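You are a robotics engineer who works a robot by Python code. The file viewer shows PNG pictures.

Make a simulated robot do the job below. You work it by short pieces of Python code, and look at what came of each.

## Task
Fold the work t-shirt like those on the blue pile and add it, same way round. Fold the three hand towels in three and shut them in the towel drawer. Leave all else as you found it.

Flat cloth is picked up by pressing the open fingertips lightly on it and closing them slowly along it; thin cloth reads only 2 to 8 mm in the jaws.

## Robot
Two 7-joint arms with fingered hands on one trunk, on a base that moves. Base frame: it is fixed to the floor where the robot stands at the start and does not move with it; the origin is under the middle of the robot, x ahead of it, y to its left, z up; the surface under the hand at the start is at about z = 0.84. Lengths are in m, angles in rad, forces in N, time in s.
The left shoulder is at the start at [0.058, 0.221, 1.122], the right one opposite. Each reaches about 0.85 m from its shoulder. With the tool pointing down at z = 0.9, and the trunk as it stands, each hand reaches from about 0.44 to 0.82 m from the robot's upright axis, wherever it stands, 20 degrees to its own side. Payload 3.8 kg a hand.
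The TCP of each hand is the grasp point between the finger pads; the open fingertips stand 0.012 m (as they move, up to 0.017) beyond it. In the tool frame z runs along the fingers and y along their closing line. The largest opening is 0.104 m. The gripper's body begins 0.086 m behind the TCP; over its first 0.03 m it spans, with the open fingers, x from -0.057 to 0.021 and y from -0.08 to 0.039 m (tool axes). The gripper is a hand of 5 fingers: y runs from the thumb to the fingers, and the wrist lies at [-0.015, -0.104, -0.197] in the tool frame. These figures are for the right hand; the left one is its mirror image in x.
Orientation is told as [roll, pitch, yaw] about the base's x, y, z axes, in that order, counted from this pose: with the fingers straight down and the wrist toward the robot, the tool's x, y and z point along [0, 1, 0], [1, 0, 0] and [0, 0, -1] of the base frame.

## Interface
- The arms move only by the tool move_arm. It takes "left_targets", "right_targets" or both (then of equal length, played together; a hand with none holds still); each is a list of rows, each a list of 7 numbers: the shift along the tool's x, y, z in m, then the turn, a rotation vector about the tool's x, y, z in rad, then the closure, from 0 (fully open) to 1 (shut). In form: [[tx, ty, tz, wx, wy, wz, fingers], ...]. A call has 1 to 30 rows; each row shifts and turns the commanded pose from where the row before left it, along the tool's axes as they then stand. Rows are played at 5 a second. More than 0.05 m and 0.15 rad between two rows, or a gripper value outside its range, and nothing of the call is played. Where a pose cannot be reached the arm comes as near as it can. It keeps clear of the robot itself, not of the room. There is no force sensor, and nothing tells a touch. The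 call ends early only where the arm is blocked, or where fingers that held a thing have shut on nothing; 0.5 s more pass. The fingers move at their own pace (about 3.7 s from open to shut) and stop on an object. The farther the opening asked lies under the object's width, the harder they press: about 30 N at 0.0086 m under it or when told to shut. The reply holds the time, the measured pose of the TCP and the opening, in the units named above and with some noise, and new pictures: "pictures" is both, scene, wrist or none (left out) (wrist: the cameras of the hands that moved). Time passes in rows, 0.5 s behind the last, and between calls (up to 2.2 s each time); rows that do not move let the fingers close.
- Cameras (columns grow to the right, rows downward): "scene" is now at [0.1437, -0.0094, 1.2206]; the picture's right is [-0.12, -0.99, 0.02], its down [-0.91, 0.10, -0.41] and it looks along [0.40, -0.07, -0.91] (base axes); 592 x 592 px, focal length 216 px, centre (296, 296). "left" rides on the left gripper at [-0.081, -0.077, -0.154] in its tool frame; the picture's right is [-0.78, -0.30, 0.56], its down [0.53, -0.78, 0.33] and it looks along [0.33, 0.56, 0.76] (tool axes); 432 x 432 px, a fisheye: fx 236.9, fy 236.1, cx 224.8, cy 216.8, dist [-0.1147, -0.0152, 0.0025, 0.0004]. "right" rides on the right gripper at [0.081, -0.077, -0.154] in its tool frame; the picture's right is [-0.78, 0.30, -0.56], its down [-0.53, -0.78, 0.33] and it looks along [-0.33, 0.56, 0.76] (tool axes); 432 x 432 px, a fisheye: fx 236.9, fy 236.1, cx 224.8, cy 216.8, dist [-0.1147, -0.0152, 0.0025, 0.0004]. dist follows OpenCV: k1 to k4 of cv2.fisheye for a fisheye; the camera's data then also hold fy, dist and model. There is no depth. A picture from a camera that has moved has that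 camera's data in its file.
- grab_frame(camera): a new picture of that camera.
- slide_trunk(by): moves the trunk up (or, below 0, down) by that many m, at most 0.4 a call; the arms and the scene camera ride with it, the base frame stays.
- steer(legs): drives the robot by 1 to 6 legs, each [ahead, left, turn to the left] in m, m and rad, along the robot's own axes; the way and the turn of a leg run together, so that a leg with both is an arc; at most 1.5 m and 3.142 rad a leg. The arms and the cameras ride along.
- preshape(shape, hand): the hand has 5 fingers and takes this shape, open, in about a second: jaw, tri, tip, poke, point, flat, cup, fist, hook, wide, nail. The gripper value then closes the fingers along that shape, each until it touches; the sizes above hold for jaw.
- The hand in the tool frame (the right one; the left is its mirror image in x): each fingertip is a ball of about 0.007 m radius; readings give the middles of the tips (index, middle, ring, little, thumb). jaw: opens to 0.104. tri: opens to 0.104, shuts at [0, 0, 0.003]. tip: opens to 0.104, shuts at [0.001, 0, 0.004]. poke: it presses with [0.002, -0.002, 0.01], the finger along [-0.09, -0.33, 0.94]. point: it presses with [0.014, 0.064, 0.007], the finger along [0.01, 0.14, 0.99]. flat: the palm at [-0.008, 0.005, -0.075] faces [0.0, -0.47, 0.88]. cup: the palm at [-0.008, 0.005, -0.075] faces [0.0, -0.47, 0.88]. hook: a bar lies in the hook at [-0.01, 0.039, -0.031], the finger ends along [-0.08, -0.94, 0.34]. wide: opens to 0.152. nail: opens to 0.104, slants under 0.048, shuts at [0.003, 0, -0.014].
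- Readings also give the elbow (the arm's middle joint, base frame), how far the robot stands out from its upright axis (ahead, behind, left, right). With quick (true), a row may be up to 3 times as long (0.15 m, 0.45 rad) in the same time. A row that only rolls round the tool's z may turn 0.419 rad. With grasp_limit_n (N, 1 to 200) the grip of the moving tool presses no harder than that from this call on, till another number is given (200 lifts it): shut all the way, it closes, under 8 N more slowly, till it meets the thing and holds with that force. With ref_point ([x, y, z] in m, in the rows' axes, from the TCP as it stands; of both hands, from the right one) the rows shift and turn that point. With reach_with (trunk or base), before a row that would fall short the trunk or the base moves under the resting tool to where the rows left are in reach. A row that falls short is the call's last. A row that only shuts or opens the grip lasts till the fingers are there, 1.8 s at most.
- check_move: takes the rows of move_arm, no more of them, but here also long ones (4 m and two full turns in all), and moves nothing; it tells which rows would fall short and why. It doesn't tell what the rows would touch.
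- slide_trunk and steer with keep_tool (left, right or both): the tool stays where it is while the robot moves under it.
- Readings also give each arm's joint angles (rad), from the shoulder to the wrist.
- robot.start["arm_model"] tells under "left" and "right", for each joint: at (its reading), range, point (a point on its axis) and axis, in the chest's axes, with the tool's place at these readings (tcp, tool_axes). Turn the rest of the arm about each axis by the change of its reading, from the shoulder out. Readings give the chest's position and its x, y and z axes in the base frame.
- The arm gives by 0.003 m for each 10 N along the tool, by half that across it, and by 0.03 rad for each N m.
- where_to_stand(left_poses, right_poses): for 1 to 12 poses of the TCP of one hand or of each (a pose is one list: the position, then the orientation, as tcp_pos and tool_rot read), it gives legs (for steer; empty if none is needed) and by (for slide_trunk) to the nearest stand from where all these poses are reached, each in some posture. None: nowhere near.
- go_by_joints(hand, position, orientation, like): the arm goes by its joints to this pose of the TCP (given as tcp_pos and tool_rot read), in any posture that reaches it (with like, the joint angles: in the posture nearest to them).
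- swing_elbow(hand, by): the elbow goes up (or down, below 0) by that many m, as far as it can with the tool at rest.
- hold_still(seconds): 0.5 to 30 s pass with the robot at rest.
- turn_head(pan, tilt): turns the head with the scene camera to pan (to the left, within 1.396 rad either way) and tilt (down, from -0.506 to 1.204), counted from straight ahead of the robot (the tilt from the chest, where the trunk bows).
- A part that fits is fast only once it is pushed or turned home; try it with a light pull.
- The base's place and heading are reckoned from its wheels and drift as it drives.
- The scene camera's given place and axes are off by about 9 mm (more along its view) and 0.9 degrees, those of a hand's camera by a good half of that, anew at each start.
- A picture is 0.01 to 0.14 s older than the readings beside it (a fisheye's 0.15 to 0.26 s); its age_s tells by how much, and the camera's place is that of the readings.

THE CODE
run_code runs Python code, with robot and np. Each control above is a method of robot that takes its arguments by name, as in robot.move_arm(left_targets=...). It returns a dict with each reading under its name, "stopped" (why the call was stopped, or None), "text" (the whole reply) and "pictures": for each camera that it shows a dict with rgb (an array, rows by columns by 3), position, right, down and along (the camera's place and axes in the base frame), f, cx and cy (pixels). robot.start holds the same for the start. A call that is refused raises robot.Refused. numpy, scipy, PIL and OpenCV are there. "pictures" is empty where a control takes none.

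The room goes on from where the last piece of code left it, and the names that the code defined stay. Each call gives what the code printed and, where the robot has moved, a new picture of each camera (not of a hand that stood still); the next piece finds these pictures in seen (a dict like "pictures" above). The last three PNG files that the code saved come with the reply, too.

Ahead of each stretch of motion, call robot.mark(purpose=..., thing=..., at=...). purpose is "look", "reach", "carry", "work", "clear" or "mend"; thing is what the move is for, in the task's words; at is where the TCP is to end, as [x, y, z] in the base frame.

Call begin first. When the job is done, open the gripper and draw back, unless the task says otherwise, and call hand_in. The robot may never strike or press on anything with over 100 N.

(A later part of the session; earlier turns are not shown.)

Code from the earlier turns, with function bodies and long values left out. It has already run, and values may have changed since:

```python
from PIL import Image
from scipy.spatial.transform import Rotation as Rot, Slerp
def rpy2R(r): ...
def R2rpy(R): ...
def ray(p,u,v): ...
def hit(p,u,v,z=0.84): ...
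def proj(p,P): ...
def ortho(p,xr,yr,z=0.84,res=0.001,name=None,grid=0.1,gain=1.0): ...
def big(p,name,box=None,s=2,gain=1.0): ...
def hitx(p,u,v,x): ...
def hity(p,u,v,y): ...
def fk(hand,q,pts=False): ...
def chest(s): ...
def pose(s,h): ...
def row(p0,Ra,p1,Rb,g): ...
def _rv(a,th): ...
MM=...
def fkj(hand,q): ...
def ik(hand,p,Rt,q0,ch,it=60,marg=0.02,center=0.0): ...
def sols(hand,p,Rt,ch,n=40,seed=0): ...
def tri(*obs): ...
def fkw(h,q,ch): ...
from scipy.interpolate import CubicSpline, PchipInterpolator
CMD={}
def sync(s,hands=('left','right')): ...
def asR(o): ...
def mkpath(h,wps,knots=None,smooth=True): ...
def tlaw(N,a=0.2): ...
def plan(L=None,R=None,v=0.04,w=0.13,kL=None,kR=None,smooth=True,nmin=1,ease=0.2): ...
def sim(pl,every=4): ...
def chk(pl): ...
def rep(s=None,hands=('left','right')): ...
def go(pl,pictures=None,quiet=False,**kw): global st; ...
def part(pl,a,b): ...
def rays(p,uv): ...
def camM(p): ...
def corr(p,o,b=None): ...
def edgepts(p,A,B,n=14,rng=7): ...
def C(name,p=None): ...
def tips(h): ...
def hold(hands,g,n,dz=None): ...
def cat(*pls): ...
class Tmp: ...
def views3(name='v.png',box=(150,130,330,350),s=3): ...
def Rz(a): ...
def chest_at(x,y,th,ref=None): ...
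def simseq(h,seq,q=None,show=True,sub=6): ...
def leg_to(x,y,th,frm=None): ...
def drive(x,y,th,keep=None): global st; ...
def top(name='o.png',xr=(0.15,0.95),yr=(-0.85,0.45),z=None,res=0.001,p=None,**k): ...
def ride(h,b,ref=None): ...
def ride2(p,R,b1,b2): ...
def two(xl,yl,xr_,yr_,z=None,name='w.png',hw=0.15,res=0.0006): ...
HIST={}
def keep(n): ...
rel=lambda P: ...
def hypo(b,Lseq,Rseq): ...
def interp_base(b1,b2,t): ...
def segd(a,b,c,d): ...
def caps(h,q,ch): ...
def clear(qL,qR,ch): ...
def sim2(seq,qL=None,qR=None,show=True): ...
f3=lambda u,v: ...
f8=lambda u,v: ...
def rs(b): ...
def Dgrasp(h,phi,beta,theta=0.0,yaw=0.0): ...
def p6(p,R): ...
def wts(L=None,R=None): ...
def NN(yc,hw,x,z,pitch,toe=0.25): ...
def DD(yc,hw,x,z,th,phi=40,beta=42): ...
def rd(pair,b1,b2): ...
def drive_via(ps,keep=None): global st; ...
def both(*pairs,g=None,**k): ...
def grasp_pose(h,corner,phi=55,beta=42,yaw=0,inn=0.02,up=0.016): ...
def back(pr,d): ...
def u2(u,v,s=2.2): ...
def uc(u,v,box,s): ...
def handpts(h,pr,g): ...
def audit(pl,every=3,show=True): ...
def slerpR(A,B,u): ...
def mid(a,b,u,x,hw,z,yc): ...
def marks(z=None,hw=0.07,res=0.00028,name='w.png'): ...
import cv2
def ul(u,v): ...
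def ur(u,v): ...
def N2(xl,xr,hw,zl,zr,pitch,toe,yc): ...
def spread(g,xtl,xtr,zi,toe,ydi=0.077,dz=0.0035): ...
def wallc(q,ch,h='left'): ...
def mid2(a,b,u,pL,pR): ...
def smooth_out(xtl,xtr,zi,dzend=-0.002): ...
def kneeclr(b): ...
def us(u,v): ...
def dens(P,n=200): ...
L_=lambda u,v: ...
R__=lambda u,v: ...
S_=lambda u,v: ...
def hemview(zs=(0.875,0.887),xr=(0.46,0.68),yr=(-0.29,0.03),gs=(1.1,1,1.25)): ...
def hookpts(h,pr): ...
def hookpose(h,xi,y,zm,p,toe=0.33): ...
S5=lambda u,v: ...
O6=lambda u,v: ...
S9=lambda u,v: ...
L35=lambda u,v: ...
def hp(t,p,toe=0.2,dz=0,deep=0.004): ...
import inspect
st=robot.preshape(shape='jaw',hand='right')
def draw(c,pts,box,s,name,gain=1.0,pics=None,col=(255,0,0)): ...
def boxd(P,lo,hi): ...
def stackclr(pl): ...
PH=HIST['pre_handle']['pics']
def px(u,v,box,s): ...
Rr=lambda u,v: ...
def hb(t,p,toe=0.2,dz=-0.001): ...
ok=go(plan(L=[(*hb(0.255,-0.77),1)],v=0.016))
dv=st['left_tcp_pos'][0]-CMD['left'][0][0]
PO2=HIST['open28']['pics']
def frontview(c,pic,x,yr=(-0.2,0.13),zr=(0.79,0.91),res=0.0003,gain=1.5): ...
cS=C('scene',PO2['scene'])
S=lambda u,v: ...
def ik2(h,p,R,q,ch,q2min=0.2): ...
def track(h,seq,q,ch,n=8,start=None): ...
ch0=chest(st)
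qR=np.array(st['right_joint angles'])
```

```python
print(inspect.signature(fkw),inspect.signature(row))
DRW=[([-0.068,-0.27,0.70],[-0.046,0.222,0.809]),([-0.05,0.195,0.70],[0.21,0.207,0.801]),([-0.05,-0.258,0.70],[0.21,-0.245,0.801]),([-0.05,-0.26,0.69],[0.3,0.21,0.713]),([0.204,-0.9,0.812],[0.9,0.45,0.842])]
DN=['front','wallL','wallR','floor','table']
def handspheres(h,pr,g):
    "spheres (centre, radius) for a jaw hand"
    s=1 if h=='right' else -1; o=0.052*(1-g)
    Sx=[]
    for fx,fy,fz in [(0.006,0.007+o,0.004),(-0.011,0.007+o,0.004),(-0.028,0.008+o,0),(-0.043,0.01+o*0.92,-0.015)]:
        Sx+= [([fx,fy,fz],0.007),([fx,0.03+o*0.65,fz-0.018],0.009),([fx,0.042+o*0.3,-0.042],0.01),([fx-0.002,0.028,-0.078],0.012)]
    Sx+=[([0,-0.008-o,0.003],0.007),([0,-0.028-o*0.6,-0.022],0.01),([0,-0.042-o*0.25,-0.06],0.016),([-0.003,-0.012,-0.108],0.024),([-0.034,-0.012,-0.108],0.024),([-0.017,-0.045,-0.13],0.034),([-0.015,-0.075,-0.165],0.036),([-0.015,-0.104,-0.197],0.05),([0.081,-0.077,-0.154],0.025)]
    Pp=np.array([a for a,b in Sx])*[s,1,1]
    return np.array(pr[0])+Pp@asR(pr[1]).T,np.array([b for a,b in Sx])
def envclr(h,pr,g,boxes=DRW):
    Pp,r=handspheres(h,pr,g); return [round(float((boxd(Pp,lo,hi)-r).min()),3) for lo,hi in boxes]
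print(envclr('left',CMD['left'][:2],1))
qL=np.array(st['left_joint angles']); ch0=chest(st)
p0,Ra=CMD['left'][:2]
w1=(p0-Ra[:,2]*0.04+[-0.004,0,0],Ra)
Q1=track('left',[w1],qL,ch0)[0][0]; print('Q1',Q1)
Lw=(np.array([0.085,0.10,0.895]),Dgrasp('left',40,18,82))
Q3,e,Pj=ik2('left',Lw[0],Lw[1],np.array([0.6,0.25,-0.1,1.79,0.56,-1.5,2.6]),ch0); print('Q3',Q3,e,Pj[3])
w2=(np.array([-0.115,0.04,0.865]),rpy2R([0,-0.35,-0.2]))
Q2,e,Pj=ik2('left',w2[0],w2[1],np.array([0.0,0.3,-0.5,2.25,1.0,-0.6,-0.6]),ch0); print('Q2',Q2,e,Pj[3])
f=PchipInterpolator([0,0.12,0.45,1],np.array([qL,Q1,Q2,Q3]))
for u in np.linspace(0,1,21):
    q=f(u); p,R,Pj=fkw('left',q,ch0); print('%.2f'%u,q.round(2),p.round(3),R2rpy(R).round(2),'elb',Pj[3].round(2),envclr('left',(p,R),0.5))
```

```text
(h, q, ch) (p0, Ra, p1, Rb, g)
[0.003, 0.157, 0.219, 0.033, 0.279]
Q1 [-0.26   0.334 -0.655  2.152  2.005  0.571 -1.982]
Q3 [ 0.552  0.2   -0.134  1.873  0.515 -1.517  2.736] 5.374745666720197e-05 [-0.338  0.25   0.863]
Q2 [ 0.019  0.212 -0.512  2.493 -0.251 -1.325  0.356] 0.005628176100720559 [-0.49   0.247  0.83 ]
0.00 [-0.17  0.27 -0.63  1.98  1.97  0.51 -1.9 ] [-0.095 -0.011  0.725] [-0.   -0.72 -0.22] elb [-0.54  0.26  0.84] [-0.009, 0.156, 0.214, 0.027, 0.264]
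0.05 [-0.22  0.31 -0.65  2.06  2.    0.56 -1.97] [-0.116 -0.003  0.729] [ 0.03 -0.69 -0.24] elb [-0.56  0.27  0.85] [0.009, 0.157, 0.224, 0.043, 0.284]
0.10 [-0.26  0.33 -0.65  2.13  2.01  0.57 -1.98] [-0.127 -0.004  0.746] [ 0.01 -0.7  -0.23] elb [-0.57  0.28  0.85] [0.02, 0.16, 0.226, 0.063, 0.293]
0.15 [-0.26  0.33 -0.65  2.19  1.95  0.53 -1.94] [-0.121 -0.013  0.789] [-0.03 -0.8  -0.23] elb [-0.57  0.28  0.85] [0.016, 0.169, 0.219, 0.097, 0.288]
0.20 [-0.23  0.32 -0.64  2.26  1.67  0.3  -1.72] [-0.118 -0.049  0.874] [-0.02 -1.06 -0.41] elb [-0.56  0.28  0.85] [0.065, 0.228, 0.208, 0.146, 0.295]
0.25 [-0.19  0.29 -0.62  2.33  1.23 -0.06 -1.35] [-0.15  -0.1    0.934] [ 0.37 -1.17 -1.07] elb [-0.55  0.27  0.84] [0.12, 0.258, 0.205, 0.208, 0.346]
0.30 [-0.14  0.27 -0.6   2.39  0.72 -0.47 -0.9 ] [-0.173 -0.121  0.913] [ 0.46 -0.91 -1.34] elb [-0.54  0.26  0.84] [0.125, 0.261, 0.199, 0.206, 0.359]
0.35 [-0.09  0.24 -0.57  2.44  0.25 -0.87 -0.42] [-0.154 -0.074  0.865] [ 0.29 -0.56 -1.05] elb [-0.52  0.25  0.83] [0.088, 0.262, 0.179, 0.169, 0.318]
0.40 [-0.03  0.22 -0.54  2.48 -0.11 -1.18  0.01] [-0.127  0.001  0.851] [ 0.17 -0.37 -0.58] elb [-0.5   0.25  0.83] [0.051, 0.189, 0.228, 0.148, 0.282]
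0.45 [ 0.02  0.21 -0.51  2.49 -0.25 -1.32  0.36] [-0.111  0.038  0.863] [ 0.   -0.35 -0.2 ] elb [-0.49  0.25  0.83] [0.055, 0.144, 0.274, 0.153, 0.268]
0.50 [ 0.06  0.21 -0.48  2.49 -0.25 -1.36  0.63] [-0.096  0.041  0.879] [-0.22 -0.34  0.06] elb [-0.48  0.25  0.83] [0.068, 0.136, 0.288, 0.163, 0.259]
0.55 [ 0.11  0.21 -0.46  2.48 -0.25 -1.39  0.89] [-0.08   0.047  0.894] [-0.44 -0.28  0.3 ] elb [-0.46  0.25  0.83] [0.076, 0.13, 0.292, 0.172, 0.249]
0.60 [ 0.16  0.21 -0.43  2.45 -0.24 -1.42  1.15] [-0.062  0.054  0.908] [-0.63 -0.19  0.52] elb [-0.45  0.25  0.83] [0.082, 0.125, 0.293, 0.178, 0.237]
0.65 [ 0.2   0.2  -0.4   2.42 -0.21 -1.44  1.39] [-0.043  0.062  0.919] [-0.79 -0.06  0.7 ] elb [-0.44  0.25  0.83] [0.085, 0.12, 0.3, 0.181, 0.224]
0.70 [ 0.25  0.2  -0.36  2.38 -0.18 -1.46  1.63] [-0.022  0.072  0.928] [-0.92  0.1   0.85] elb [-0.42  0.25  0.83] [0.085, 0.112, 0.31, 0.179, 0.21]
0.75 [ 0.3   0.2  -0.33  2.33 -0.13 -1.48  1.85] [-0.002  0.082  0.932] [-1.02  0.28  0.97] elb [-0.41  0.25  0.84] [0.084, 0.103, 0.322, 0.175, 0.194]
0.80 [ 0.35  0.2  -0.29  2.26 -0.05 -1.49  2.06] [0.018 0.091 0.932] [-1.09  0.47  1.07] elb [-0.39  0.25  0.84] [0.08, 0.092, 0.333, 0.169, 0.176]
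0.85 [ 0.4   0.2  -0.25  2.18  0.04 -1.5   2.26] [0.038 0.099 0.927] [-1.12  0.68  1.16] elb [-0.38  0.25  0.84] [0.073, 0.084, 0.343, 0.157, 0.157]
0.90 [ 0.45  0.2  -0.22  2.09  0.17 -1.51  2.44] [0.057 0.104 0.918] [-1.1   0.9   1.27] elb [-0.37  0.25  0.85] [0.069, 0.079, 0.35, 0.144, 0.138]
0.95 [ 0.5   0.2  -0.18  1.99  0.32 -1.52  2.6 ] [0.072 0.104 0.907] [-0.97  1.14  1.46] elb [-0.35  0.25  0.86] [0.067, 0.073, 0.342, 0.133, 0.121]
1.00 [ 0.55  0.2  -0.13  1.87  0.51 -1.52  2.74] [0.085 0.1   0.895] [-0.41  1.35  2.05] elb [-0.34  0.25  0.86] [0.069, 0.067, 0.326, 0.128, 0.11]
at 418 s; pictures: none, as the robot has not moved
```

```python
from scipy.optimize import least_squares
def solve_pos(h,p,qw,q2,q0,ch):
    def res(x):
        q=np.array([x[0],q2,x[1],x[2],*qw]); return fkw(h,q,ch)[0]-p
    r=least_squares(res,[q0[0],q0[2],q0[3]]); return np.array([r.x[0],q2,r.x[1],r.x[2],*qw])
kn=[0,0.10,0.32,0.6,1]
Pk=np.array([p0,w1[0],[-0.112,0.045,0.845],[-0.04,0.085,0.905],Lw[0]])
Wk=np.array([qL[[4,5,6,1]],Q1[[4,5,6,1]],[1.45,-0.15,-1.15,0.3],[0.9,-0.95,0.4,0.27],Q3[[4,5,6,1]]])
fP=PchipInterpolator(kn,Pk); fW=PchipInterpolator(kn,Wk); q=qL.copy(); KF=[]
for u in np.linspace(0,1,21)[1:]:
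    w_=fW(u); q=solve_pos('left',fP(u),w_[:3],w_[3],q,ch0); p,R,Pj=fkw('left',q,ch0); KF.append((p,R,q))
    print('%.2f'%u,q.round(2),p.round(3),R2rpy(R).round(2),'elb',Pj[3].round(2),envclr('left',(p,R),0.5)[0],'step %.2f'%Rot.from_matrix((KF[-2][1] if len(KF)>1 else Ra).T@R).magnitude())
for (q,e,Pj) in track('left',[(a,b) for a,b,c in KF],qL,ch0,n=2)[::2]: print(q.round(2),Pj[3].round(2),round(e,4))
```

```text
0.05 [-0.22  0.31 -0.66  2.08  2.    0.56 -1.97] [-0.117 -0.009  0.742] [ 0.02 -0.71 -0.24] elb [-0.56  0.27  0.85] 0.01 step 0.02
0.10 [-0.26  0.33 -0.65  2.15  2.01  0.57 -1.98] [-0.127 -0.005  0.758] [-0.   -0.72 -0.23] elb [-0.57  0.28  0.85] 0.02 step 0.02
0.15 [-0.31  0.33 -0.6   2.2   1.95  0.5  -1.91] [-0.126  0.003  0.777] [-0.06 -0.77 -0.19] elb [-0.58  0.28  0.86] 0.02 step 0.07
0.20 [-0.38  0.32 -0.5   2.23  1.82  0.34 -1.73] [-0.123  0.015  0.798] [-0.15 -0.86 -0.16] elb [-0.6   0.28  0.87] 0.021 step 0.11
0.25 [-0.43  0.31 -0.36  2.26  1.66  0.12 -1.49] [-0.119  0.029  0.82 ] [-0.21 -0.93 -0.2 ] elb [-0.61  0.28  0.87] 0.033 step 0.12
0.30 [-0.44  0.3  -0.23  2.29  1.5  -0.08 -1.24] [-0.114  0.041  0.839] [-0.25 -0.95 -0.27] elb [-0.61  0.28  0.87] 0.048 step 0.11
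0.35 [-0.41  0.3  -0.14  2.32  1.38 -0.24 -1.01] [-0.108  0.05   0.854] [-0.32 -0.93 -0.3 ] elb [-0.6   0.28  0.87] 0.053 step 0.09
0.40 [-0.34  0.29 -0.06  2.33  1.27 -0.4  -0.75] [-0.098  0.059  0.868] [-0.41 -0.88 -0.29] elb [-0.58  0.28  0.86] 0.051 step 0.10
0.45 [-0.25  0.29  0.    2.33  1.16 -0.56 -0.48] [-0.085  0.067  0.882] [-0.52 -0.79 -0.24] elb [-0.56  0.28  0.85] 0.054 step 0.13
0.50 [-0.14  0.28  0.04  2.31  1.06 -0.71 -0.18] [-0.07   0.075  0.894] [-0.65 -0.66 -0.15] elb [-0.53  0.28  0.84] 0.061 step 0.16
0.55 [-0.04  0.28  0.06  2.28  0.97 -0.84  0.11] [-0.055  0.081  0.902] [-0.79 -0.49 -0.04] elb [-0.5   0.28  0.84] 0.07 step 0.21
0.60 [ 0.04  0.27  0.06  2.25  0.9  -0.95  0.4 ] [-0.04   0.085  0.905] [-0.91 -0.29  0.08] elb [-0.48  0.28  0.84] 0.077 step 0.24
0.65 [ 0.11  0.26  0.05  2.2   0.84 -1.05  0.68] [-0.026  0.088  0.905] [-1.02 -0.08  0.19] elb [-0.46  0.28  0.84] 0.078 step 0.26
0.70 [ 0.18  0.26  0.04  2.16  0.77 -1.14  0.97] [-0.011  0.091  0.905] [-1.1   0.15  0.3 ] elb [-0.44  0.27  0.84] 0.073 step 0.27
0.75 [ 0.24  0.25  0.02  2.12  0.71 -1.22  1.26] [0.004 0.093 0.904] [-1.17  0.38  0.42] elb [-0.42  0.27  0.84] 0.069 step 0.27
0.80 [ 0.3   0.24  0.    2.09  0.66 -1.3   1.55] [0.019 0.096 0.904] [-1.21  0.6   0.55] elb [-0.41  0.27  0.84] 0.062 step 0.28
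0.85 [ 0.36  0.23 -0.03  2.04  0.61 -1.37  1.84] [0.035 0.097 0.903] [-1.21  0.82  0.71] elb [-0.39  0.26  0.84] 0.057 step 0.28
0.90 [ 0.42  0.22 -0.06  2.    0.57 -1.43  2.14] [0.051 0.099 0.901] [-1.17  1.04  0.93] elb [-0.37  0.26  0.85] 0.056 step 0.28
0.95 [ 0.48  0.21 -0.09  1.94  0.54 -1.48  2.44] [0.068 0.1   0.898] [-0.98  1.22  1.3 ] elb [-0.36  0.25  0.86] 0.06 step 0.28
1.00 [ 0.55  0.2  -0.13  1.87  0.51 -1.52  2.74] [0.085 0.1   0.895] [-0.41  1.35  2.05] elb [-0.34  0.25  0.86] 0.069 step 0.28
[-0.22  0.31 -0.66  2.08  2.    0.56 -1.97] [-0.56  0.27  0.85] 0.0002
[-0.29  0.35 -0.62  2.2   1.95  0.53 -1.89] [-0.57  0.29  0.86] 0.0
[-0.36  0.46 -0.44  2.26  1.68  0.27 -1.42] [-0.58  0.32  0.88] 0.0001
[-0.31  0.68 -0.31  2.32  1.85  0.12 -1.27] [-0.55  0.38  0.9 ] 0.0001
[-0.06  1.08 -0.38  2.33  2.32  0.2  -1.15] [-0.47  0.45  0.97] 0.0
[ 0.47  1.32 -0.77  2.28  2.84  0.25 -1.02] [-0.42  0.48  1.04] 0.0002
[ 2.    1.28 -2.28  2.2   2.84  0.31 -0.22] [-0.36  0.47  1.13] 0.0001
[ 2.22  1.07 -2.55  2.09  2.84  0.28  0.49] [-0.32  0.44  1.17] 0.0165
[ 2.19  0.95 -2.55  1.95  2.84  0.19  1.11] [-0.29  0.42  1.18] 0.0419
[ 2.18  0.81 -2.55  1.8   2.84  0.05  1.78] [-0.26  0.39  1.19] 0.0602
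at 418 s; pictures: none, as the robot has not moved
```

```python
def trackpl(h,poses,q,ch,sub=2,start=None,q2min=0.2):
    p0_,Ra_=start or CMD[h][:2]; out=[]
    for it in poses:
        p1,Rb=np.array(it[0]),asR(it[1])
        for u in np.linspace(0,1,sub+1)[1:]: q,e,Pj=ik2(h,p0_+(p1-p0_)*u,slerpR(Ra_,Rb,u),q,ch,q2min)
        out.append((q.copy(),e,Pj[3].copy())); p0_,Ra_=p1,Rb
    return out
def show(h,pl,q=None,ch=None,every=1,**k):
    o=trackpl(h,pl[h][1],np.array(st[h+'_joint angles']) if q is None else q,ch or chest(st),**k)
    for i,((q,e,E),(p,R,g)) in enumerate(zip(o,pl[h][1])):
        if i%every==every-1 or i==len(o)-1: print(i,p.round(3),'q',q.round(2),'b',(q[5]*np.array([np.cos(q[4]),np.sin(q[4])])).round(2),'elb',E.round(3),'env',min(envclr(h,(p,R),g)),'ERR %.3f'%e if e>1e-3 else '')
    return o
for a in [((-0.125,0.10,0.79),-1.0,0.5),((-0.125,0.11,0.80),-1.05,0.45),((-0.125,0.08,0.79),-1.0,0.6)]:
    pl=plan(L=[(w1[0],w1[1],0.7),(a[0],rpy2R([0,a[1],-a[2]]),0.6),([-0.10,0.13,0.87],rpy2R([0,-0.75,-0.5]),0.5),([-0.04,0.12,0.90],rpy2R([0,-0.45,-0.4]),0.4)],v=0.03,w=0.12)
    print(a); o=show('left',pl)
print(robot.check_move(left_targets=pl['left'][0])['text'])
```

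```text
((-0.125, 0.1, 0.79), -1.0, 0.5)
0 [-0.106 -0.01   0.735] q [-0.2   0.29 -0.64  2.04  1.98  0.53 -1.93] b [-0.21  0.49] elb [-0.552  0.267  0.845] env 0.01 
1 [-0.12  -0.008  0.748] q [-0.24  0.31 -0.65  2.11  1.99  0.56 -1.96] b [-0.22  0.51] elb [-0.563  0.274  0.85 ] env 0.022 
2 [-0.127 -0.003  0.76 ] q [-0.26  0.34 -0.65  2.16  2.01  0.57 -1.99] b [-0.24  0.51] elb [-0.568  0.283  0.854] env 0.025 
3 [-0.126  0.012  0.767] q [-0.29  0.41 -0.6   2.19  1.99  0.5  -1.91] b [-0.2   0.45] elb [-0.571  0.302  0.862] env 0.025 
4 [-0.126  0.034  0.772] q [-0.36  0.46 -0.49  2.2   1.8   0.33 -1.67] b [-0.08  0.33] elb [-0.583  0.319  0.875] env 0.026 
5 [-0.126  0.059  0.776] q [-0.37  0.6  -0.43  2.18  1.35  0.3  -1.09] b [0.07 0.29] elb [-0.574  0.357  0.894] env 0.025 
6 [-0.126  0.083  0.782] q [-0.31  0.84 -0.49  2.15  1.18  0.46 -0.75] b [0.17 0.43] elb [-0.539  0.409  0.925] env 0.024 
7 [-0.125  0.099  0.789] q [-0.3   0.95 -0.49  2.15  1.14  0.53 -0.63] b [0.22 0.48] elb [-0.527  0.429  0.945] env 0.023 
8 [-0.122  0.111  0.806] q [-0.36  0.99 -0.39  2.21  1.24  0.48 -0.67] b [0.16 0.45] elb [-0.53   0.439  0.96 ] env 0.027 
9 [-0.116  0.121  0.832] q [-0.47  0.99 -0.19  2.33  1.51  0.31 -0.89] b [0.02 0.31] elb [-0.543  0.441  0.969] env 0.043 
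10 [-0.107  0.128  0.858] q [-0.47  1.16 -0.09  2.42  2.1   0.34 -1.3 ] b [-0.17  0.3 ] elb [-0.516  0.466  1.005] env 0.054 
11 [-0.098  0.13   0.873] q [-0.4   1.37 -0.1   2.46  2.38  0.45 -1.36] b [-0.33  0.31] elb [-0.473  0.485  1.053] env 0.056 
12 [-0.087  0.13   0.883] q [-0.16  1.45 -0.24  2.48  2.69  0.49 -1.52] b [-0.44  0.21] elb [-0.453  0.488  1.07 ] env 0.058 
13 [-0.073  0.129  0.891] q [ 2.13  1.47 -2.46  2.47  2.84  0.57 -1.45] b [-0.54  0.17] elb [-0.413  0.486  1.116] env 0.06 
14 [-0.058  0.126  0.897] q [ 2.22  1.34 -2.55  2.43  2.84  0.63 -1.34] b [-0.6   0.19] elb [-0.382  0.478  1.134] env 0.062 ERR 0.019
15 [-0.047  0.123  0.9  ] q [ 2.22  1.27 -2.55  2.39  2.84  0.66 -1.27] b [-0.63  0.19] elb [-0.364  0.471  1.144] env 0.064 ERR 0.033
16 [-0.04  0.12  0.9 ] q [ 2.21  1.23 -2.55  2.36  2.84  0.66 -1.23] b [-0.63  0.2 ] elb [-0.354  0.466  1.148] env 0.064 ERR 0.041
((-0.125, 0.11, 0.8), -1.05, 0.45)
0 [-0.106 -0.01   0.735] q [-0.2   0.29 -0.64  2.04  1.98  0.53 -1.93] b [-0.21  0.49] elb [-0.552  0.267  0.845] env 0.011 
1 [-0.121 -0.008  0.749] q [-0.24  0.32 -0.65  2.11  1.99  0.56 -1.96] b [-0.22  0.51] elb [-0.564  0.275  0.85 ] env 0.022 
2 [-0.127 -0.002  0.762] q [-0.26  0.35 -0.65  2.17  2.02  0.57 -1.99] b [-0.25  0.51] elb [-0.568  0.284  0.855] env 0.025 
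3 [-0.126  0.016  0.771] q [-0.31  0.41 -0.59  2.2   1.95  0.49 -1.88] b [-0.18  0.45] elb [-0.575  0.302  0.864] env 0.026 
4 [-0.126  0.043  0.778] q [-0.38  0.46 -0.47  2.21  1.68  0.34 -1.54] b [-0.04  0.34] elb [-0.589  0.32   0.878] env 0.027 
5 [-0.126  0.072  0.784] q [-0.37  0.66 -0.45  2.18  1.3   0.41 -1.01] b [0.11 0.4 ] elb [-0.569  0.371  0.902] env 0.026 
6 [-0.125  0.097  0.791] q [-0.33  0.86 -0.48  2.15  1.16  0.55 -0.73] b [0.22 0.51] elb [-0.543  0.412  0.93 ] env 0.026 
7 [-0.125  0.111  0.801] q [-0.34  0.95 -0.47  2.16  1.13  0.6  -0.63] b [0.25 0.54] elb [-0.533  0.43   0.948] env 0.029 
8 [-0.122  0.118  0.817] q [-0.39  1.01 -0.37  2.23  1.23  0.53 -0.67] b [0.18 0.5 ] elb [-0.532  0.441  0.965] env 0.036 
9 [-0.116  0.125  0.838] q [-0.48  1.02 -0.2   2.33  1.47  0.38 -0.84] b [0.04 0.37] elb [-0.539  0.447  0.976] env 0.049 
10 [-0.108  0.129  0.857] q [-0.49  1.11 -0.08  2.41  2.03  0.32 -1.26] b [-0.14  0.29] elb [-0.525  0.46   0.997] env 0.054 
11 [-0.099  0.13   0.871] q [-0.42  1.35 -0.09  2.46  2.35  0.44 -1.35] b [-0.31  0.31] elb [-0.478  0.484  1.048] env 0.056 
12 [-0.088  0.13   0.881] q [-0.19  1.45 -0.22  2.48  2.64  0.48 -1.49] b [-0.42  0.23] elb [-0.454  0.488  1.07 ] env 0.057 
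13 [-0.075  0.128  0.889] q [ 1.9   1.49 -2.23  2.47  2.84  0.56 -1.48] b [-0.53  0.16] elb [-0.417  0.487  1.108] env 0.059 
14 [-0.059  0.125  0.896] q [ 2.22  1.35 -2.55  2.43  2.84  0.63 -1.34] b [-0.6   0.18] elb [-0.382  0.478  1.134] env 0.061 ERR 0.018
15 [-0.047  0.122  0.899] q [ 2.22  1.27 -2.55  2.39  2.84  0.65 -1.27] b [-0.62  0.19] elb [-0.364  0.471  1.144] env 0.063 ERR 0.032
16 [-0.04  0.12  0.9 ] q [ 2.21  1.23 -2.55  2.36  2.84  0.66 -1.23] b [-0.63  0.2 ] elb [-0.354  0.466  1.148] env 0.064 ERR 0.041
((-0.125, 0.08, 0.79), -1.0, 0.6)
0 [-0.105 -0.01   0.735] q [-0.2   0.29 -0.64  2.03  1.98  0.53 -1.93] b [-0.21  0.49] elb [-0.552  0.267  0.845] env 0.01 
1 [-0.119 -0.008  0.747] q [-0.24  0.31 -0.65  2.1   1.99  0.55 -1.96] b [-0.22  0.51] elb [-0.562  0.274  0.85 ] env 0.021 
2 [-0.127 -0.004  0.759] q [-0.26  0.34 -0.65  2.16  2.01  0.57 -1.98] b [-0.24  0.52] elb [-0.568  0.281  0.854] env 0.025 
3 [-0.127  0.004  0.765] q [-0.27  0.38 -0.63  2.18  2.02  0.53 -1.96] b [-0.23  0.48] elb [-0.568  0.294  0.858] env 0.025 
4 [-0.126  0.015  0.77 ] q [-0.3   0.44 -0.57  2.2   1.96  0.42 -1.85] b [-0.16  0.39] elb [-0.571  0.312  0.867] env 0.025 
5 [-0.126  0.029  0.774] q [-0.36  0.46 -0.45  2.19  1.74  0.23 -1.59] b [-0.04  0.23] elb [-0.584  0.319  0.875] env 0.024 
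6 [-0.126  0.045  0.777] q [-0.31  0.66 -0.48  2.16  1.31  0.29 -1.01] b [0.07 0.28] elb [-0.556  0.369  0.895] env 0.023 
7 [-0.126  0.06   0.781] q [-0.21  0.87 -0.58  2.13  1.17  0.43 -0.71] b [0.17 0.39] elb [-0.52   0.412  0.923] env 0.022 
8 [-0.125  0.075  0.787] q [-0.17  0.98 -0.61  2.12  1.09  0.5  -0.56] b [0.23 0.45] elb [-0.504  0.432  0.944] env 0.022 
9 [-0.124  0.089  0.798] q [-0.2   1.04 -0.56  2.15  1.13  0.51 -0.55] b [0.21 0.46] elb [-0.503  0.443  0.959] env 0.023 
10 [-0.119  0.104  0.818] q [-0.3   1.1  -0.41  2.25  1.31  0.44 -0.66] b [0.11 0.42] elb [-0.508  0.454  0.979] env 0.033 
11 [-0.113  0.119  0.842] q [-0.43  1.12 -0.2   2.35  1.68  0.34 -0.94] b [-0.04  0.33] elb [-0.517  0.461  0.994] env 0.051 
12 [-0.104  0.129  0.863] q [-0.44  1.3  -0.12  2.43  2.13  0.42 -1.21] b [-0.22  0.35] elb [-0.489  0.48   1.035] env 0.055 
13 [-0.096  0.13   0.875] q [-0.31  1.43 -0.18  2.47  2.41  0.5  -1.34] b [-0.37  0.33] elb [-0.461  0.487  1.066] env 0.057 
14 [-0.085  0.13   0.884] q [-0.08  1.44 -0.31  2.48  2.75  0.52 -1.58] b [-0.48  0.2 ] elb [-0.451  0.487  1.067] env 0.058 
15 [-0.071  0.128  0.892] q [ 2.21  1.43 -2.55  2.47  2.84  0.62 -1.41] b [-0.59  0.18] elb [-0.403  0.484  1.123] env 0.06 ERR 0.002
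16 [-0.057  0.125  0.898] q [ 2.22  1.33 -2.55  2.43  2.84  0.66 -1.33] b [-0.63  0.19] elb [-0.379  0.477  1.136] env 0.062 ERR 0.020
17 [-0.047  0.122  0.9  ] q [ 2.21  1.27 -2.55  2.39  2.84  0.67 -1.27] b [-0.64  0.2 ] elb [-0.363  0.47   1.144] env 0.064 ERR 0.033
18 [-0.04  0.12  0.9 ] q [ 2.21  1.23 -2.55  2.36  2.84  0.66 -1.23] b [-0.63  0.2 ] elb [-0.354  0.466  1.148] env 0.064 ERR 0.041
left hand would fall short: row 17, 18, 19 (row 17: joint 3, 5 at its end (1 is at the shoulder); short by 0.014 m and 0.07 rad; another posture of the arm reaches the last pose; with reach_with the robot looks for a place from which the rows are in reach)
left fingertips at the last pose, as now bent (base frame): [[-0.035, 0.111, 0.898], [-0.039, 0.13, 0.896], [-0.031, 0.146, 0.899], [-0.025, 0.16, 0.911], [-0.041, 0.12, 0.897]]
at 418 s; pictures: scene
```

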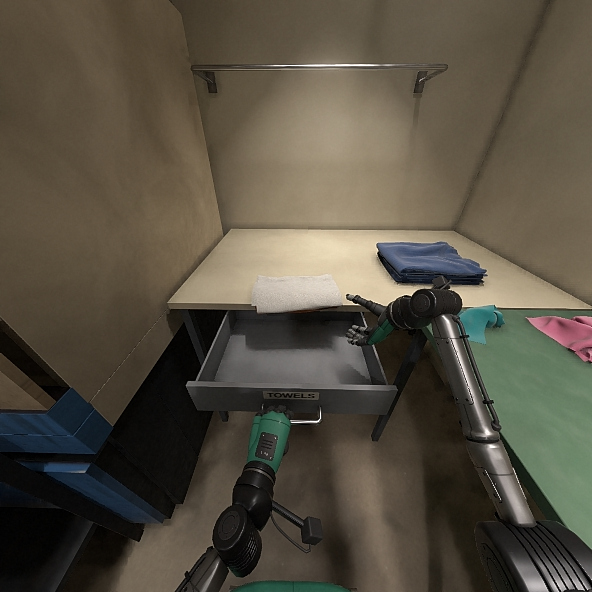

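```python
def jline(Qa,Qb,n=12,g=0.6,h='left',ch=None):
    ch=ch or chest(st); pa=fkw(h,Qa,ch)[0]; pb=fkw(h,Qb,ch)[0]; qo=np.array(st[('right' if h=='left' else 'left')+'_joint angles'])
    for u in np.linspace(0,1,n+1):
        q=Qa+(Qb-Qa)*u; p,R,Pj=fkw(h,q,ch); t=np.clip((p-pa)@(pb-pa)/((pb-pa)@(pb-pa)),0,1)
        print('%.2f'%u,p.round(3),R2rpy(R).round(2),'elb',Pj[3].round(2),'env',envclr(h,(p,R),g),'off %.2f'%np.linalg.norm(p-pa-t*(pb-pa)),'arm',clear(q,qo,ch)[0] if h=='left' else clear(qo,q,ch)[0])
jline(Q1,Q3)
w1b=(np.array([-0.125,-0.005,0.80]),rpy2R([0,-0.85,-0.22]))
Q1b=track('left',[w1,w1b],qL,ch0)[-1][0]; print(Q1b); jline(Q1b,Q3)
```

```text
0.00 [-0.127 -0.005  0.758] [-0.   -0.72 -0.23] elb [-0.57  0.28  0.85] env [0.023, 0.161, 0.227, 0.072, 0.295] off 0.00 arm 0.13
0.08 [-0.098 -0.028  0.804] [-0.4  -0.85 -0.  ] elb [-0.55  0.28  0.85] env [0.003, 0.164, 0.206, 0.087, 0.267] off 0.05 arm 0.138
0.17 [-0.082 -0.049  0.845] [-0.8  -0.85  0.17] elb [-0.53  0.27  0.84] env [0.027, 0.168, 0.191, 0.113, 0.249] off 0.09 arm 0.156
0.25 [-0.077 -0.066  0.878] [-1.1  -0.77  0.23] elb [-0.51  0.27  0.84] env [0.048, 0.168, 0.179, 0.143, 0.241] off 0.12 arm 0.133
0.33 [-0.074 -0.078  0.899] [-1.28 -0.63  0.18] elb [-0.49  0.27  0.83] env [0.065, 0.157, 0.178, 0.162, 0.231] off 0.15 arm 0.118
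0.42 [-0.071 -0.084  0.912] [-1.38 -0.45  0.09] elb [-0.47  0.27  0.83] env [0.064, 0.139, 0.183, 0.161, 0.219] off 0.16 arm 0.108
0.50 [-0.062 -0.083  0.917] [-1.45 -0.22  0.01] elb [-0.45  0.26  0.83] env [0.061, 0.126, 0.184, 0.158, 0.206] off 0.16 arm 0.102
0.58 [-0.046 -0.075  0.917] [-1.5   0.05 -0.02] elb [-0.43  0.26  0.84] env [0.059, 0.119, 0.185, 0.152, 0.195] off 0.15 arm 0.1
0.67 [-0.022 -0.059  0.914] [-1.54  0.35  0.01] elb [-0.41  0.26  0.84] env [0.054, 0.12, 0.195, 0.136, 0.179] off 0.14 arm 0.106
0.75 [ 0.007 -0.035  0.909] [-1.55  0.66  0.13] elb [-0.39  0.26  0.84] env [0.05, 0.129, 0.215, 0.123, 0.156] off 0.12 arm 0.12
0.83 [ 0.038 -0.     0.904] [-1.51  0.97  0.36] elb [-0.37  0.25  0.85] env [0.05, 0.118, 0.245, 0.118, 0.137] off 0.09 arm 0.145
0.92 [0.066 0.045 0.898] [-1.27  1.23  0.86] elb [-0.36  0.25  0.85] env [0.056, 0.098, 0.283, 0.12, 0.122] off 0.05 arm 0.179
1.00 [0.085 0.1   0.895] [-0.41  1.35  2.05] elb [-0.34  0.25  0.86] env [0.069, 0.069, 0.326, 0.13, 0.111] off 0.00 arm 0.219
[-0.294  0.329 -0.649  2.211  1.806  0.536 -1.849]
0.00 [-0.125 -0.005  0.8  ] [ 0.   -0.85 -0.22] elb [-0.58  0.28  0.86] env [0.028, 0.166, 0.23, 0.104, 0.297] off 0.00 arm 0.127
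0.08 [-0.104 -0.03   0.838] [-0.43 -0.94  0.  ] elb [-0.56  0.28  0.85] env [0.039, 0.182, 0.212, 0.114, 0.275] off 0.05 arm 0.137
0.17 [-0.093 -0.053  0.869] [-0.82 -0.92  0.16] elb [-0.54  0.27  0.84] env [0.046, 0.182, 0.194, 0.137, 0.262] off 0.08 arm 0.156
0.25 [-0.088 -0.07   0.891] [-1.09 -0.82  0.2 ] elb [-0.52  0.27  0.84] env [0.064, 0.18, 0.183, 0.159, 0.254] off 0.11 arm 0.136
0.33 [-0.084 -0.081  0.905] [-1.25 -0.66  0.15] elb [-0.5   0.27  0.84] env [0.076, 0.166, 0.181, 0.172, 0.242] off 0.13 arm 0.121
0.42 [-0.078 -0.085  0.912] [-1.34 -0.46  0.07] elb [-0.48  0.27  0.83] env [0.069, 0.147, 0.184, 0.166, 0.226] off 0.14 arm 0.111
0.50 [-0.066 -0.083  0.914] [-1.41 -0.22  0.01] elb [-0.46  0.26  0.83] env [0.063, 0.133, 0.184, 0.16, 0.211] off 0.14 arm 0.105
0.58 [-0.047 -0.073  0.913] [-1.46  0.06  0.  ] elb [-0.44  0.26  0.83] env [0.058, 0.125, 0.186, 0.149, 0.197] off 0.13 arm 0.103
0.67 [-0.021 -0.056  0.91 ] [-1.51  0.36  0.05] elb [-0.42  0.26  0.84] env [0.051, 0.124, 0.198, 0.132, 0.179] off 0.12 arm 0.109
0.75 [ 0.008 -0.031  0.906] [-1.53  0.67  0.17] elb [-0.4   0.26  0.84] env [0.048, 0.128, 0.219, 0.121, 0.156] off 0.10 arm 0.124
0.83 [0.039 0.004 0.901] [-1.49  0.96  0.41] elb [-0.38  0.25  0.85] env [0.049, 0.115, 0.249, 0.116, 0.136] off 0.08 arm 0.148
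0.92 [0.066 0.048 0.897] [-1.26  1.23  0.89] elb [-0.36  0.25  0.85] env [0.056, 0.096, 0.285, 0.12, 0.121] off 0.04 arm 0.181
1.00 [0.085 0.1   0.895] [-0.41  1.35  2.05] elb [-0.34  0.25  0.86] env [0.069, 0.069, 0.326, 0.13, 0.111] off 0.00 arm 0.219
at 418 s; pictures: none, as the robot has not moved
```

```python
DRW[0]=([-0.070,-0.27,0.70],[-0.050,0.222,0.809])
def DP(xl,xr,yl,yr,z,phi,beta,th): return ([xl,yl,z],Dgrasp('left',phi,beta,th,-0.026)),([xr,yr,z],Dgrasp('right',phi,beta,th,-0.026))
def DQ(x,z,phi,beta,th,yc=-0.035,hw=0.085): return DP(x+0.002,x-0.002,yc+hw,yc-hw,z,phi,beta,th)
def simkeys(keys,b,qL_,qR_,startL,startR,show=True):
    ch=chest_at(*b); q={'left':qL_,'right':qR_}; cur={'left':startL,'right':startR}
    for nm,pair,g in keys:
        s=nm.ljust(8)
        for h,pp in zip(('left','right'),pair):
            if pp is None: continue
            o=trackpl(h,[(cur[h][0]+(np.array(pp[0])-cur[h][0])*u,slerpR(cur[h][1],asR(pp[1]),u)) for u in np.linspace(0,1,7)[1:]],q[h],ch,start=cur[h])
            q[h]=o[-1][0]; cur[h]=(np.array(pp[0],float),asR(pp[1])); E=np.array([a[2] for a in o]); k=np.abs(E[:,1]).argmax()
            s+='\n    %s q %s elb %s env %s %s'%(h[0],q[h].round(2),E[k].round(3),envclr(h,cur[h],g),'ERR %.3f'%max(a[1] for a in o) if max(a[1] for a in o)>1e-3 else '')
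        if show: print(s,'clr',clear(q['left'],q['right'],ch)[0])
    return q,cur
B3=(-0.536,-0.002,-0.02); Bn=st['robot x, y, heading']
Lw=(np.array([0.085,0.085,0.885]),Dgrasp('left',40,18,82,-0.026))
Q3,e,Pj=ik2('left',Lw[0],Lw[1],np.array([0.6,0.25,-0.1,1.79,0.56,-1.5,2.6]),ch0); print(Q3,Pj[3])
sL=ride2(*Lw,Bn,B3); sR=ride2(*CMD['right'][:2],Bn,B3)
keys=[('pre',DQ(0.13,0.863,40,18,82,hw=0.11),0),('grasp',DQ(0.195,0.863,40,18,82),0),('pull',DQ(0.15,0.862,40,18,82),0.8),('slip',DQ(0.095,0.815,40,22,84),0.8),('lay',DQ(0.062,0.75,40,32,84,yc=-0.028),0.8),
      ('push',DQ(0.105,0.742,40,34,84,yc=-0.028),0.8),('open',DQ(0.105,0.752,40,36,84,yc=-0.028),0.55),('out',DQ(0.05,0.755,40,38,84,yc=-0.028,hw=0.115),0.55),('up',DQ(0.035,0.86,40,35,80,yc=-0.028,hw=0.125),0.55)]
qq,cur=simkeys(keys,B3,Q3,np.array(st['right_joint angles']),sL,sR)
```

```text
[ 0.549  0.2   -0.17   1.852  0.519 -1.483  2.733] [-0.339  0.249  0.862]
pre     
    l q [ 0.69  0.2  -0.31  1.61  0.53 -1.33  2.78] elb [-0.333  0.271  0.865] env [0.087, 0.068, 0.302, 0.08, 0.064] 
    r q [ 0.65  0.2  -0.18  1.61  0.55 -1.37  2.66] elb [-0.336 -0.279  0.871] env [0.083, 0.32, 0.051, 0.08, 0.069]  clr 0.153
grasp   
    l q [ 0.91  0.11 -0.36  1.24  0.53 -1.21  2.72] elb [-0.295  0.266  0.889] env [0.144, 0.089, 0.277, 0.08, 0.002] 
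    r q [ 0.88  0.13 -0.26  1.26  0.54 -1.25  2.64] elb [-0.315 -0.277  0.884] env [0.139, 0.295, 0.075, 0.08, 0.006]  clr 0.103
pull    
    l q [ 0.77  0.16 -0.36  1.49  0.51 -1.28  2.8 ] elb [-0.286  0.253  0.894] env [0.106, 0.088, 0.272, 0.1, 0.04] 
    r q [ 0.73  0.18 -0.25  1.51  0.53 -1.32  2.7 ] elb [-0.306 -0.269  0.889] env [0.101, 0.29, 0.074, 0.1, 0.044]  clr 0.103
slip    
    l q [ 0.63  0.22 -0.42  1.64  0.49 -1.34  2.89] elb [-0.32   0.271  0.872] env [0.043, 0.076, 0.27, 0.059, 0.094] 
    r q [ 0.57  0.23 -0.29  1.67  0.51 -1.38  2.78] elb [-0.346 -0.282  0.866] env [0.038, 0.288, 0.059, 0.059, 0.098]  clr 0.102
lay     
    l q [ 0.58  0.23 -0.48  1.61  0.42 -1.41  2.93] elb [-0.33   0.272  0.867] env [-0.003, 0.06, 0.278, 0.001, 0.133] 
    r q [ 0.52  0.23 -0.37  1.64  0.41 -1.43  2.84] elb [-0.348 -0.282  0.865] env [-0.008, 0.282, 0.058, 0.001, 0.137]  clr 0.098
push    
    l q [ 0.74  0.19 -0.53  1.37  0.46 -1.36  2.9 ] elb [-0.328  0.269  0.868] env [0.042, 0.061, 0.278, -0.006, 0.095] 
    r q [ 0.69  0.2  -0.42  1.4   0.44 -1.39  2.82] elb [-0.352 -0.276  0.861] env [0.036, 0.282, 0.059, -0.006, 0.099]  clr 0.097
open    
    l q [ 0.77  0.19 -0.53  1.37  0.46 -1.42  2.91] elb [-0.294  0.259  0.888] env [0.043, 0.065, 0.281, -0.002, 0.084] 
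    r q [ 0.72  0.2  -0.44  1.4   0.44 -1.45  2.84] elb [-0.316 -0.27   0.882] env [0.038, 0.287, 0.062, -0.002, 0.087]  clr 0.096
out     
    l q [ 0.61  0.3  -0.5   1.65  0.48 -1.53  2.96] elb [-0.327  0.292  0.874] env [-0.005, 0.039, 0.311, 0.002, 0.135] 
    r q [ 0.56  0.31 -0.39  1.66  0.47 -1.55  2.87] elb [-0.352 -0.302  0.869] env [-0.008, 0.317, 0.037, 0.002, 0.138]  clr 0.154
up      
    l q [ 0.61  0.33 -0.39  1.93  0.5  -1.71  2.98] elb [-0.328  0.303  0.876] env [0.017, 0.053, 0.324, 0.103, 0.155] 
    r q [ 0.58  0.36 -0.31  1.94  0.53 -1.71  2.92] elb [-0.35  -0.319  0.876] env [0.015, 0.328, 0.05, 0.103, 0.158]  clr 0.176
at 418 s; pictures: none, as the robot has not moved
```

```python
ch3=chest_at(*B3)
for phi in (40,48,56):
  for beta in (25,35,45):
    for th in (60,70,80):
        R=Dgrasp('right',phi,beta,th,-0.026); Pp,r=handspheres('right',([0,0,0],R),0.65)
        z0=0.713+0.003-(Pp[:,2]-r).min()
        xs=np.arange(0.14,0,-0.002); xm=[x for x in xs if envclr('right',([x,-0.11,z0],R),0.65)[0]>0.003][-1]
        ys=np.arange(-0.1,-0.22,-0.002); ym=[y for y in ys if envclr('right',([0.1,y,z0],R),0.65)[2]>0.003][-1]
        q,e,Pj=ik2('right',[0.07,-0.115,z0],R,np.array([0.52,0.23,-0.37,1.64,0.41,-1.43,2.84]),ch3)
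        print(phi,beta,th,'z %.3f xmin %.3f ymin %.3f'%(z0,xm,ym),'tipz',(Pp[[0,4,8,12],2]+z0-0.713).round(3),'y ax',R[:,1].round(2),'q',q[4:].round(2),'elb',Pj[3].round(2),round(e,3))
```

```text
40 25 60 z 0.784 xmin 0.110 ymin -0.162 tipz [0.049 0.043 0.037 0.032] y ax [ 0.17 -0.28 -0.95] q [ 0.3  -0.83  2.76] elb [-0.43 -0.3   0.84] 0.0
40 25 70 z 0.774 xmin 0.094 ymin -0.162 tipz [0.038 0.034 0.03  0.029] y ax [-0.   -0.27 -0.96] q [ 0.37 -1.05  2.77] elb [-0.4  -0.29  0.85] 0.0
40 25 80 z 0.763 xmin 0.080 ymin -0.162 tipz [0.026 0.024 0.022 0.025] y ax [-0.17 -0.27 -0.95] q [ 0.44 -1.24  2.78] elb [-0.38 -0.29  0.85] 0.0
40 35 60 z 0.776 xmin 0.096 ymin -0.170 tipz [0.041 0.036 0.03  0.027] y ax [ 0.02 -0.37 -0.93] q [ 0.2  -1.06  2.86] elb [-0.4  -0.29  0.84] 0.0
40 35 70 z 0.765 xmin 0.082 ymin -0.170 tipz [0.029 0.026 0.022 0.023] y ax [-0.14 -0.37 -0.92] q [ 0.29 -1.25  2.85] elb [-0.38 -0.29  0.85] 0.0
40 35 80 z 0.757 xmin 0.074 ymin -0.174 tipz [0.02  0.019 0.018 0.022] y ax [-0.3  -0.36 -0.88] q [ 0.38 -1.43  2.84] elb [-0.35 -0.28  0.86] 0.0
40 45 60 z 0.767 xmin 0.086 ymin -0.178 tipz [0.033 0.027 0.022 0.022] y ax [-0.13 -0.45 -0.88] q [ 0.14 -1.27  2.93] elb [-0.38 -0.28  0.85] 0.0
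40 45 70 z 0.758 xmin 0.078 ymin -0.178 tipz [0.023 0.019 0.017 0.02 ] y ax [-0.28 -0.45 -0.85] q [ 0.25 -1.44  2.9 ] elb [-0.35 -0.28  0.86] 0.0
40 45 80 z 0.751 xmin 0.064 ymin -0.178 tipz [0.016 0.014 0.014 0.021] y ax [-0.42 -0.44 -0.79] q [ 0.35 -1.59  2.89] elb [-0.32 -0.27  0.88] 0.0
48 25 60 z 0.783 xmin 0.102 ymin -0.152 tipz [0.049 0.043 0.036 0.03 ] y ax [ 0.2  -0.32 -0.93] q [ 0.43 -0.86  2.6 ] elb [-0.42 -0.31  0.85] 0.0
48 25 70 z 0.774 xmin 0.084 ymin -0.152 tipz [0.038 0.034 0.029 0.028] y ax [ 0.04 -0.32 -0.95] q [ 0.5  -1.07  2.61] elb [-0.4  -0.31  0.85] 0.0
48 25 80 z 0.763 xmin 0.076 ymin -0.152 tipz [0.026 0.024 0.022 0.024] y ax [-0.13 -0.31 -0.94] q [ 0.55 -1.25  2.63] elb [-0.37 -0.3   0.86] 0.0
48 35 60 z 0.775 xmin 0.088 ymin -0.162 tipz [0.041 0.035 0.028 0.026] y ax [ 0.07 -0.43 -0.9 ] q [ 0.29 -1.07  2.72] elb [-0.4  -0.3   0.85] 0.0
48 35 70 z 0.765 xmin 0.080 ymin -0.162 tipz [0.029 0.025 0.021 0.022] y ax [-0.09 -0.42 -0.9 ] q [ 0.38 -1.26  2.71] elb [-0.37 -0.3   0.86] 0.0
48 35 80 z 0.757 xmin 0.070 ymin -0.166 tipz [0.021 0.018 0.017 0.022] y ax [-0.25 -0.42 -0.87] q [ 0.46 -1.43  2.7 ] elb [-0.35 -0.29  0.87] 0.0
48 45 60 z 0.766 xmin 0.082 ymin -0.172 tipz [0.033 0.027 0.021 0.02 ] y ax [-0.07 -0.52 -0.85] q [ 0.2  -1.27  2.81] elb [-0.37 -0.29  0.86] 0.0
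48 45 70 z 0.758 xmin 0.074 ymin -0.172 tipz [0.023 0.019 0.016 0.019] y ax [-0.22 -0.52 -0.83] q [ 0.31 -1.44  2.77] elb [-0.35 -0.29  0.87] 0.0
48 45 80 z 0.750 xmin 0.060 ymin -0.172 tipz [0.016 0.014 0.013 0.02 ] y ax [-0.36 -0.52 -0.78] q [ 0.4  -1.58  2.75] elb [-0.32 -0.28  0.88] 0.0
56 25 60 z 0.782 xmin 0.092 ymin -0.144 tipz [0.048 0.041 0.034 0.029] y ax [ 0.24 -0.36 -0.9 ] q [ 0.56 -0.88  2.43] elb [-0.41 -0.33  0.86] 0.0
56 25 70 z 0.773 xmin 0.074 ymin -0.144 tipz [0.037 0.033 0.028 0.026] y ax [ 0.08 -0.35 -0.93] q [ 0.61 -1.09  2.45] elb [-0.38 -0.32  0.86] 0.0
56 25 80 z 0.763 xmin 0.068 ymin -0.144 tipz [0.026 0.023 0.021 0.023] y ax [-0.08 -0.35 -0.93] q [ 0.66 -1.27  2.47] elb [-0.36 -0.31  0.87] 0.0
56 35 60 z 0.774 xmin 0.080 ymin -0.154 tipz [0.04  0.033 0.026 0.024] y ax [ 0.12 -0.48 -0.87] q [ 0.38 -1.08  2.57] elb [-0.39 -0.32  0.86] 0.0
56 35 70 z 0.764 xmin 0.074 ymin -0.156 tipz [0.029 0.024 0.02  0.021] y ax [-0.03 -0.47 -0.88] q [ 0.47 -1.26  2.56] elb [-0.37 -0.31  0.86] 0.0
56 35 80 z 0.756 xmin 0.064 ymin -0.158 tipz [0.021 0.018 0.017 0.021] y ax [-0.19 -0.47 -0.86] q [ 0.54 -1.43  2.56] elb [-0.34 -0.3   0.87] 0.0
56 45 60 z 0.765 xmin 0.080 ymin -0.166 tipz [0.032 0.025 0.019 0.019] y ax [-0.   -0.59 -0.81] q [ 0.26 -1.27  2.68] elb [-0.37 -0.31  0.86] 0.0
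56 45 70 z 0.757 xmin 0.070 ymin -0.166 tipz [0.023 0.018 0.015 0.018] y ax [-0.14 -0.58 -0.8 ] q [ 0.36 -1.43  2.64] elb [-0.34 -0.3   0.87] 0.0
56 45 80 z 0.750 xmin 0.056 ymin -0.166 tipz [0.016 0.013 0.013 0.02 ] y ax [-0.28 -0.58 -0.77] q [ 0.45 -1.57  2.62] elb [-0.31 -0.28  0.89] 0.0
at 418 s; pictures: none, as the robot has not moved
```

```python
pa,Rb=hb(0.281,-0.84,dz=-0.002)
with Tmp() as T:
    T.add(plan(L=[(pa,Rb,0.9)],v=0.03,w=0.14))
    T.add(hold(['left'],0.76,1))
    T.add(plan(L=[(pa-Rb[:,2]*0.033+Rb[:,1]*0.002,Rb,0.72),([-0.128,-0.005,0.805],rpy2R([0,-0.85,-0.22]),0.6)],v=0.025))
o=show('left',T.pl); chk(T.pl)
Lw=(np.array([0.09,0.085,0.885]),Dgrasp('left',42,20,83,-0.026))
Q3,e,Pj=ik2('left',Lw[0],Lw[1],np.array([0.56,0.24,-0.2,1.85,0.56,-1.48,2.7]),ch0); print(Q3,Pj[3],e)
jline(o[-1][0],Q3)
```

```text
0 [-0.097 -0.011  0.727] q [-0.2   0.26 -0.62  1.92  1.54  0.46 -1.52] b [0.01 0.46] elb [-0.554  0.259  0.843] env 0.003 
1 [-0.097 -0.011  0.727] q [-0.2   0.26 -0.62  1.92  1.54  0.46 -1.52] b [0.01 0.46] elb [-0.554  0.259  0.843] env -0.0 
2 [-0.113 -0.007  0.741] q [-0.26  0.28 -0.62  2.    1.56  0.47 -1.57] b [0.   0.47] elb [-0.57   0.265  0.85 ] env 0.016 
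3 [-0.122 -0.005  0.76 ] q [-0.31  0.28 -0.61  2.08  1.62  0.46 -1.66] b [-0.02  0.46] elb [-0.582  0.266  0.855] env 0.023 
4 [-0.127 -0.005  0.783] q [-0.34  0.28 -0.61  2.16  1.71  0.46 -1.78] b [-0.06  0.46] elb [-0.59   0.265  0.858] env 0.026 
5 [-0.128 -0.005  0.805] q [-0.35  0.27 -0.61  2.23  1.8   0.48 -1.9 ] b [-0.11  0.47] elb [-0.592  0.264  0.859] env 0.031 
CHECK: every row is in reach
[ 0.612  0.229 -0.198  1.798  0.56  -1.528  2.732] [-0.324  0.256  0.872] 4.156458059267703e-06
0.00 [-0.128 -0.005  0.805] [-0.   -0.85 -0.22] elb [-0.59  0.26  0.86] env [0.031, 0.168, 0.231, 0.11, 0.3] off 0.00 arm 0.127
0.08 [-0.108 -0.032  0.839] [-0.42 -0.94 -0.01] elb [-0.57  0.26  0.85] env [0.041, 0.186, 0.211, 0.117, 0.279] off 0.04 arm 0.135
0.17 [-0.098 -0.057  0.866] [-0.81 -0.92  0.14] elb [-0.55  0.26  0.84] env [0.048, 0.187, 0.192, 0.137, 0.267] off 0.08 arm 0.154
0.25 [-0.094 -0.076  0.885] [-1.07 -0.81  0.17] elb [-0.53  0.26  0.84] env [0.062, 0.184, 0.178, 0.156, 0.259] off 0.11 arm 0.136
0.33 [-0.091 -0.089  0.896] [-1.23 -0.65  0.11] elb [-0.5   0.26  0.83] env [0.069, 0.168, 0.173, 0.165, 0.244] off 0.13 arm 0.12
0.42 [-0.084 -0.094  0.901] [-1.33 -0.44  0.03] elb [-0.48  0.26  0.83] env [0.06, 0.147, 0.174, 0.158, 0.228] off 0.13 arm 0.108
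0.50 [-0.072 -0.093  0.901] [-1.4  -0.19 -0.03] elb [-0.46  0.26  0.83] env [0.051, 0.13, 0.168, 0.147, 0.213] off 0.13 arm 0.1
0.58 [-0.053 -0.084  0.898] [-1.45  0.09 -0.04] elb [-0.43  0.26  0.83] env [0.045, 0.12, 0.17, 0.133, 0.201] off 0.13 arm 0.097
0.67 [-0.026 -0.068  0.894] [-1.48  0.4   0.01] elb [-0.41  0.26  0.84] env [0.04, 0.118, 0.181, 0.117, 0.177] off 0.12 arm 0.101
0.75 [ 0.005 -0.044  0.89 ] [-1.49  0.7   0.14] elb [-0.39  0.26  0.84] env [0.04, 0.124, 0.202, 0.106, 0.154] off 0.10 arm 0.114
0.83 [ 0.038 -0.011  0.886] [-1.42  1.    0.41] elb [-0.37  0.26  0.85] env [0.044, 0.117, 0.233, 0.103, 0.135] off 0.07 arm 0.137
0.92 [0.068 0.033 0.884] [-1.1   1.23  0.98] elb [-0.34  0.26  0.86] env [0.054, 0.099, 0.27, 0.109, 0.118] off 0.04 arm 0.168
1.00 [0.09  0.085 0.885] [-0.31  1.3   2.09] elb [-0.32  0.26  0.87] env [0.07, 0.073, 0.313, 0.123, 0.105] off 0.00 arm 0.207
at 418 s; pictures: scene
```

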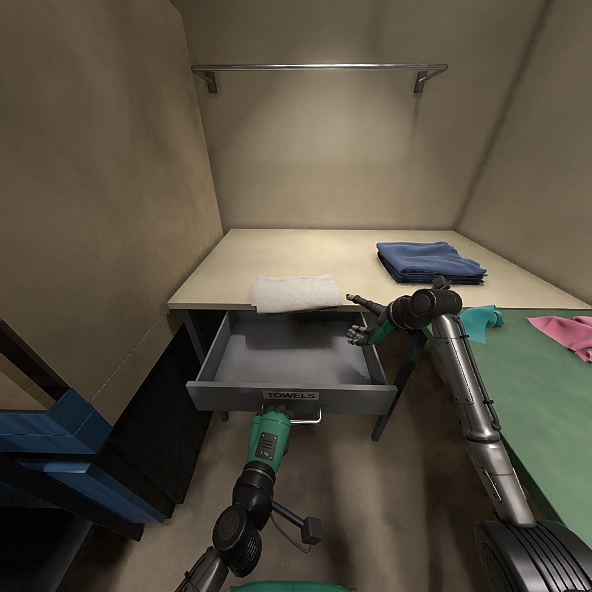

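```python
robot.mark(purpose='clear',thing='towel drawer handle',at=[-0.128,-0.005,0.805])
go(T.pl,pictures='both')
jline(np.array(st['left_joint angles']),Q3,n=8)
```

```text
t 420.8 stopped None base [-0.5363, -0.0246, -0.02] chest [-0.5174, -0.0213, 1.126] out [0.65, 0.36, 0.35, 0.34]
  left [-0.1269, -0.0055, 0.8047] [0.0, -0.846, -0.218] w 0.041 elb [-0.594, 0.26, 0.8589] q [-0.351, 0.258, -0.606, 2.227, 1.817, 0.469, -1.922] dev [ 0.001 -0.001 -0.   ]
0.00 [-0.127 -0.006  0.805] [-0.   -0.85 -0.22] elb [-0.59  0.26  0.86] env [0.03, 0.168, 0.23, 0.109, 0.299] off 0.00 arm 0.125
0.12 [-0.101 -0.046  0.854] [-0.63 -0.94  0.08] elb [-0.56  0.26  0.85] env [0.043, 0.188, 0.202, 0.127, 0.271] off 0.06 arm 0.142
0.25 [-0.093 -0.077  0.887] [-1.08 -0.81  0.18] elb [-0.53  0.26  0.84] env [0.063, 0.185, 0.178, 0.157, 0.258] off 0.11 arm 0.134
0.38 [-0.088 -0.093  0.901] [-1.29 -0.55  0.07] elb [-0.49  0.26  0.83] env [0.067, 0.158, 0.173, 0.164, 0.237] off 0.13 arm 0.112
0.50 [-0.073 -0.094  0.903] [-1.4  -0.19 -0.03] elb [-0.46  0.26  0.83] env [0.053, 0.131, 0.168, 0.149, 0.214] off 0.13 arm 0.099
0.62 [-0.042 -0.078  0.898] [-1.47  0.24 -0.03] elb [-0.42  0.26  0.84] env [0.043, 0.119, 0.174, 0.126, 0.193] off 0.12 arm 0.097
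0.75 [ 0.003 -0.045  0.892] [-1.49  0.7   0.14] elb [-0.39  0.26  0.84] env [0.04, 0.125, 0.202, 0.107, 0.156] off 0.10 arm 0.113
0.88 [0.052 0.009 0.886] [-1.32  1.13  0.63] elb [-0.36  0.26  0.86] env [0.048, 0.113, 0.25, 0.106, 0.128] off 0.06 arm 0.15
1.00 [0.089 0.085 0.886] [-0.32  1.3   2.08] elb [-0.32  0.26  0.87] env [0.07, 0.074, 0.313, 0.124, 0.106] off 0.00 arm 0.206
at 421 s; pictures: scene, left
```

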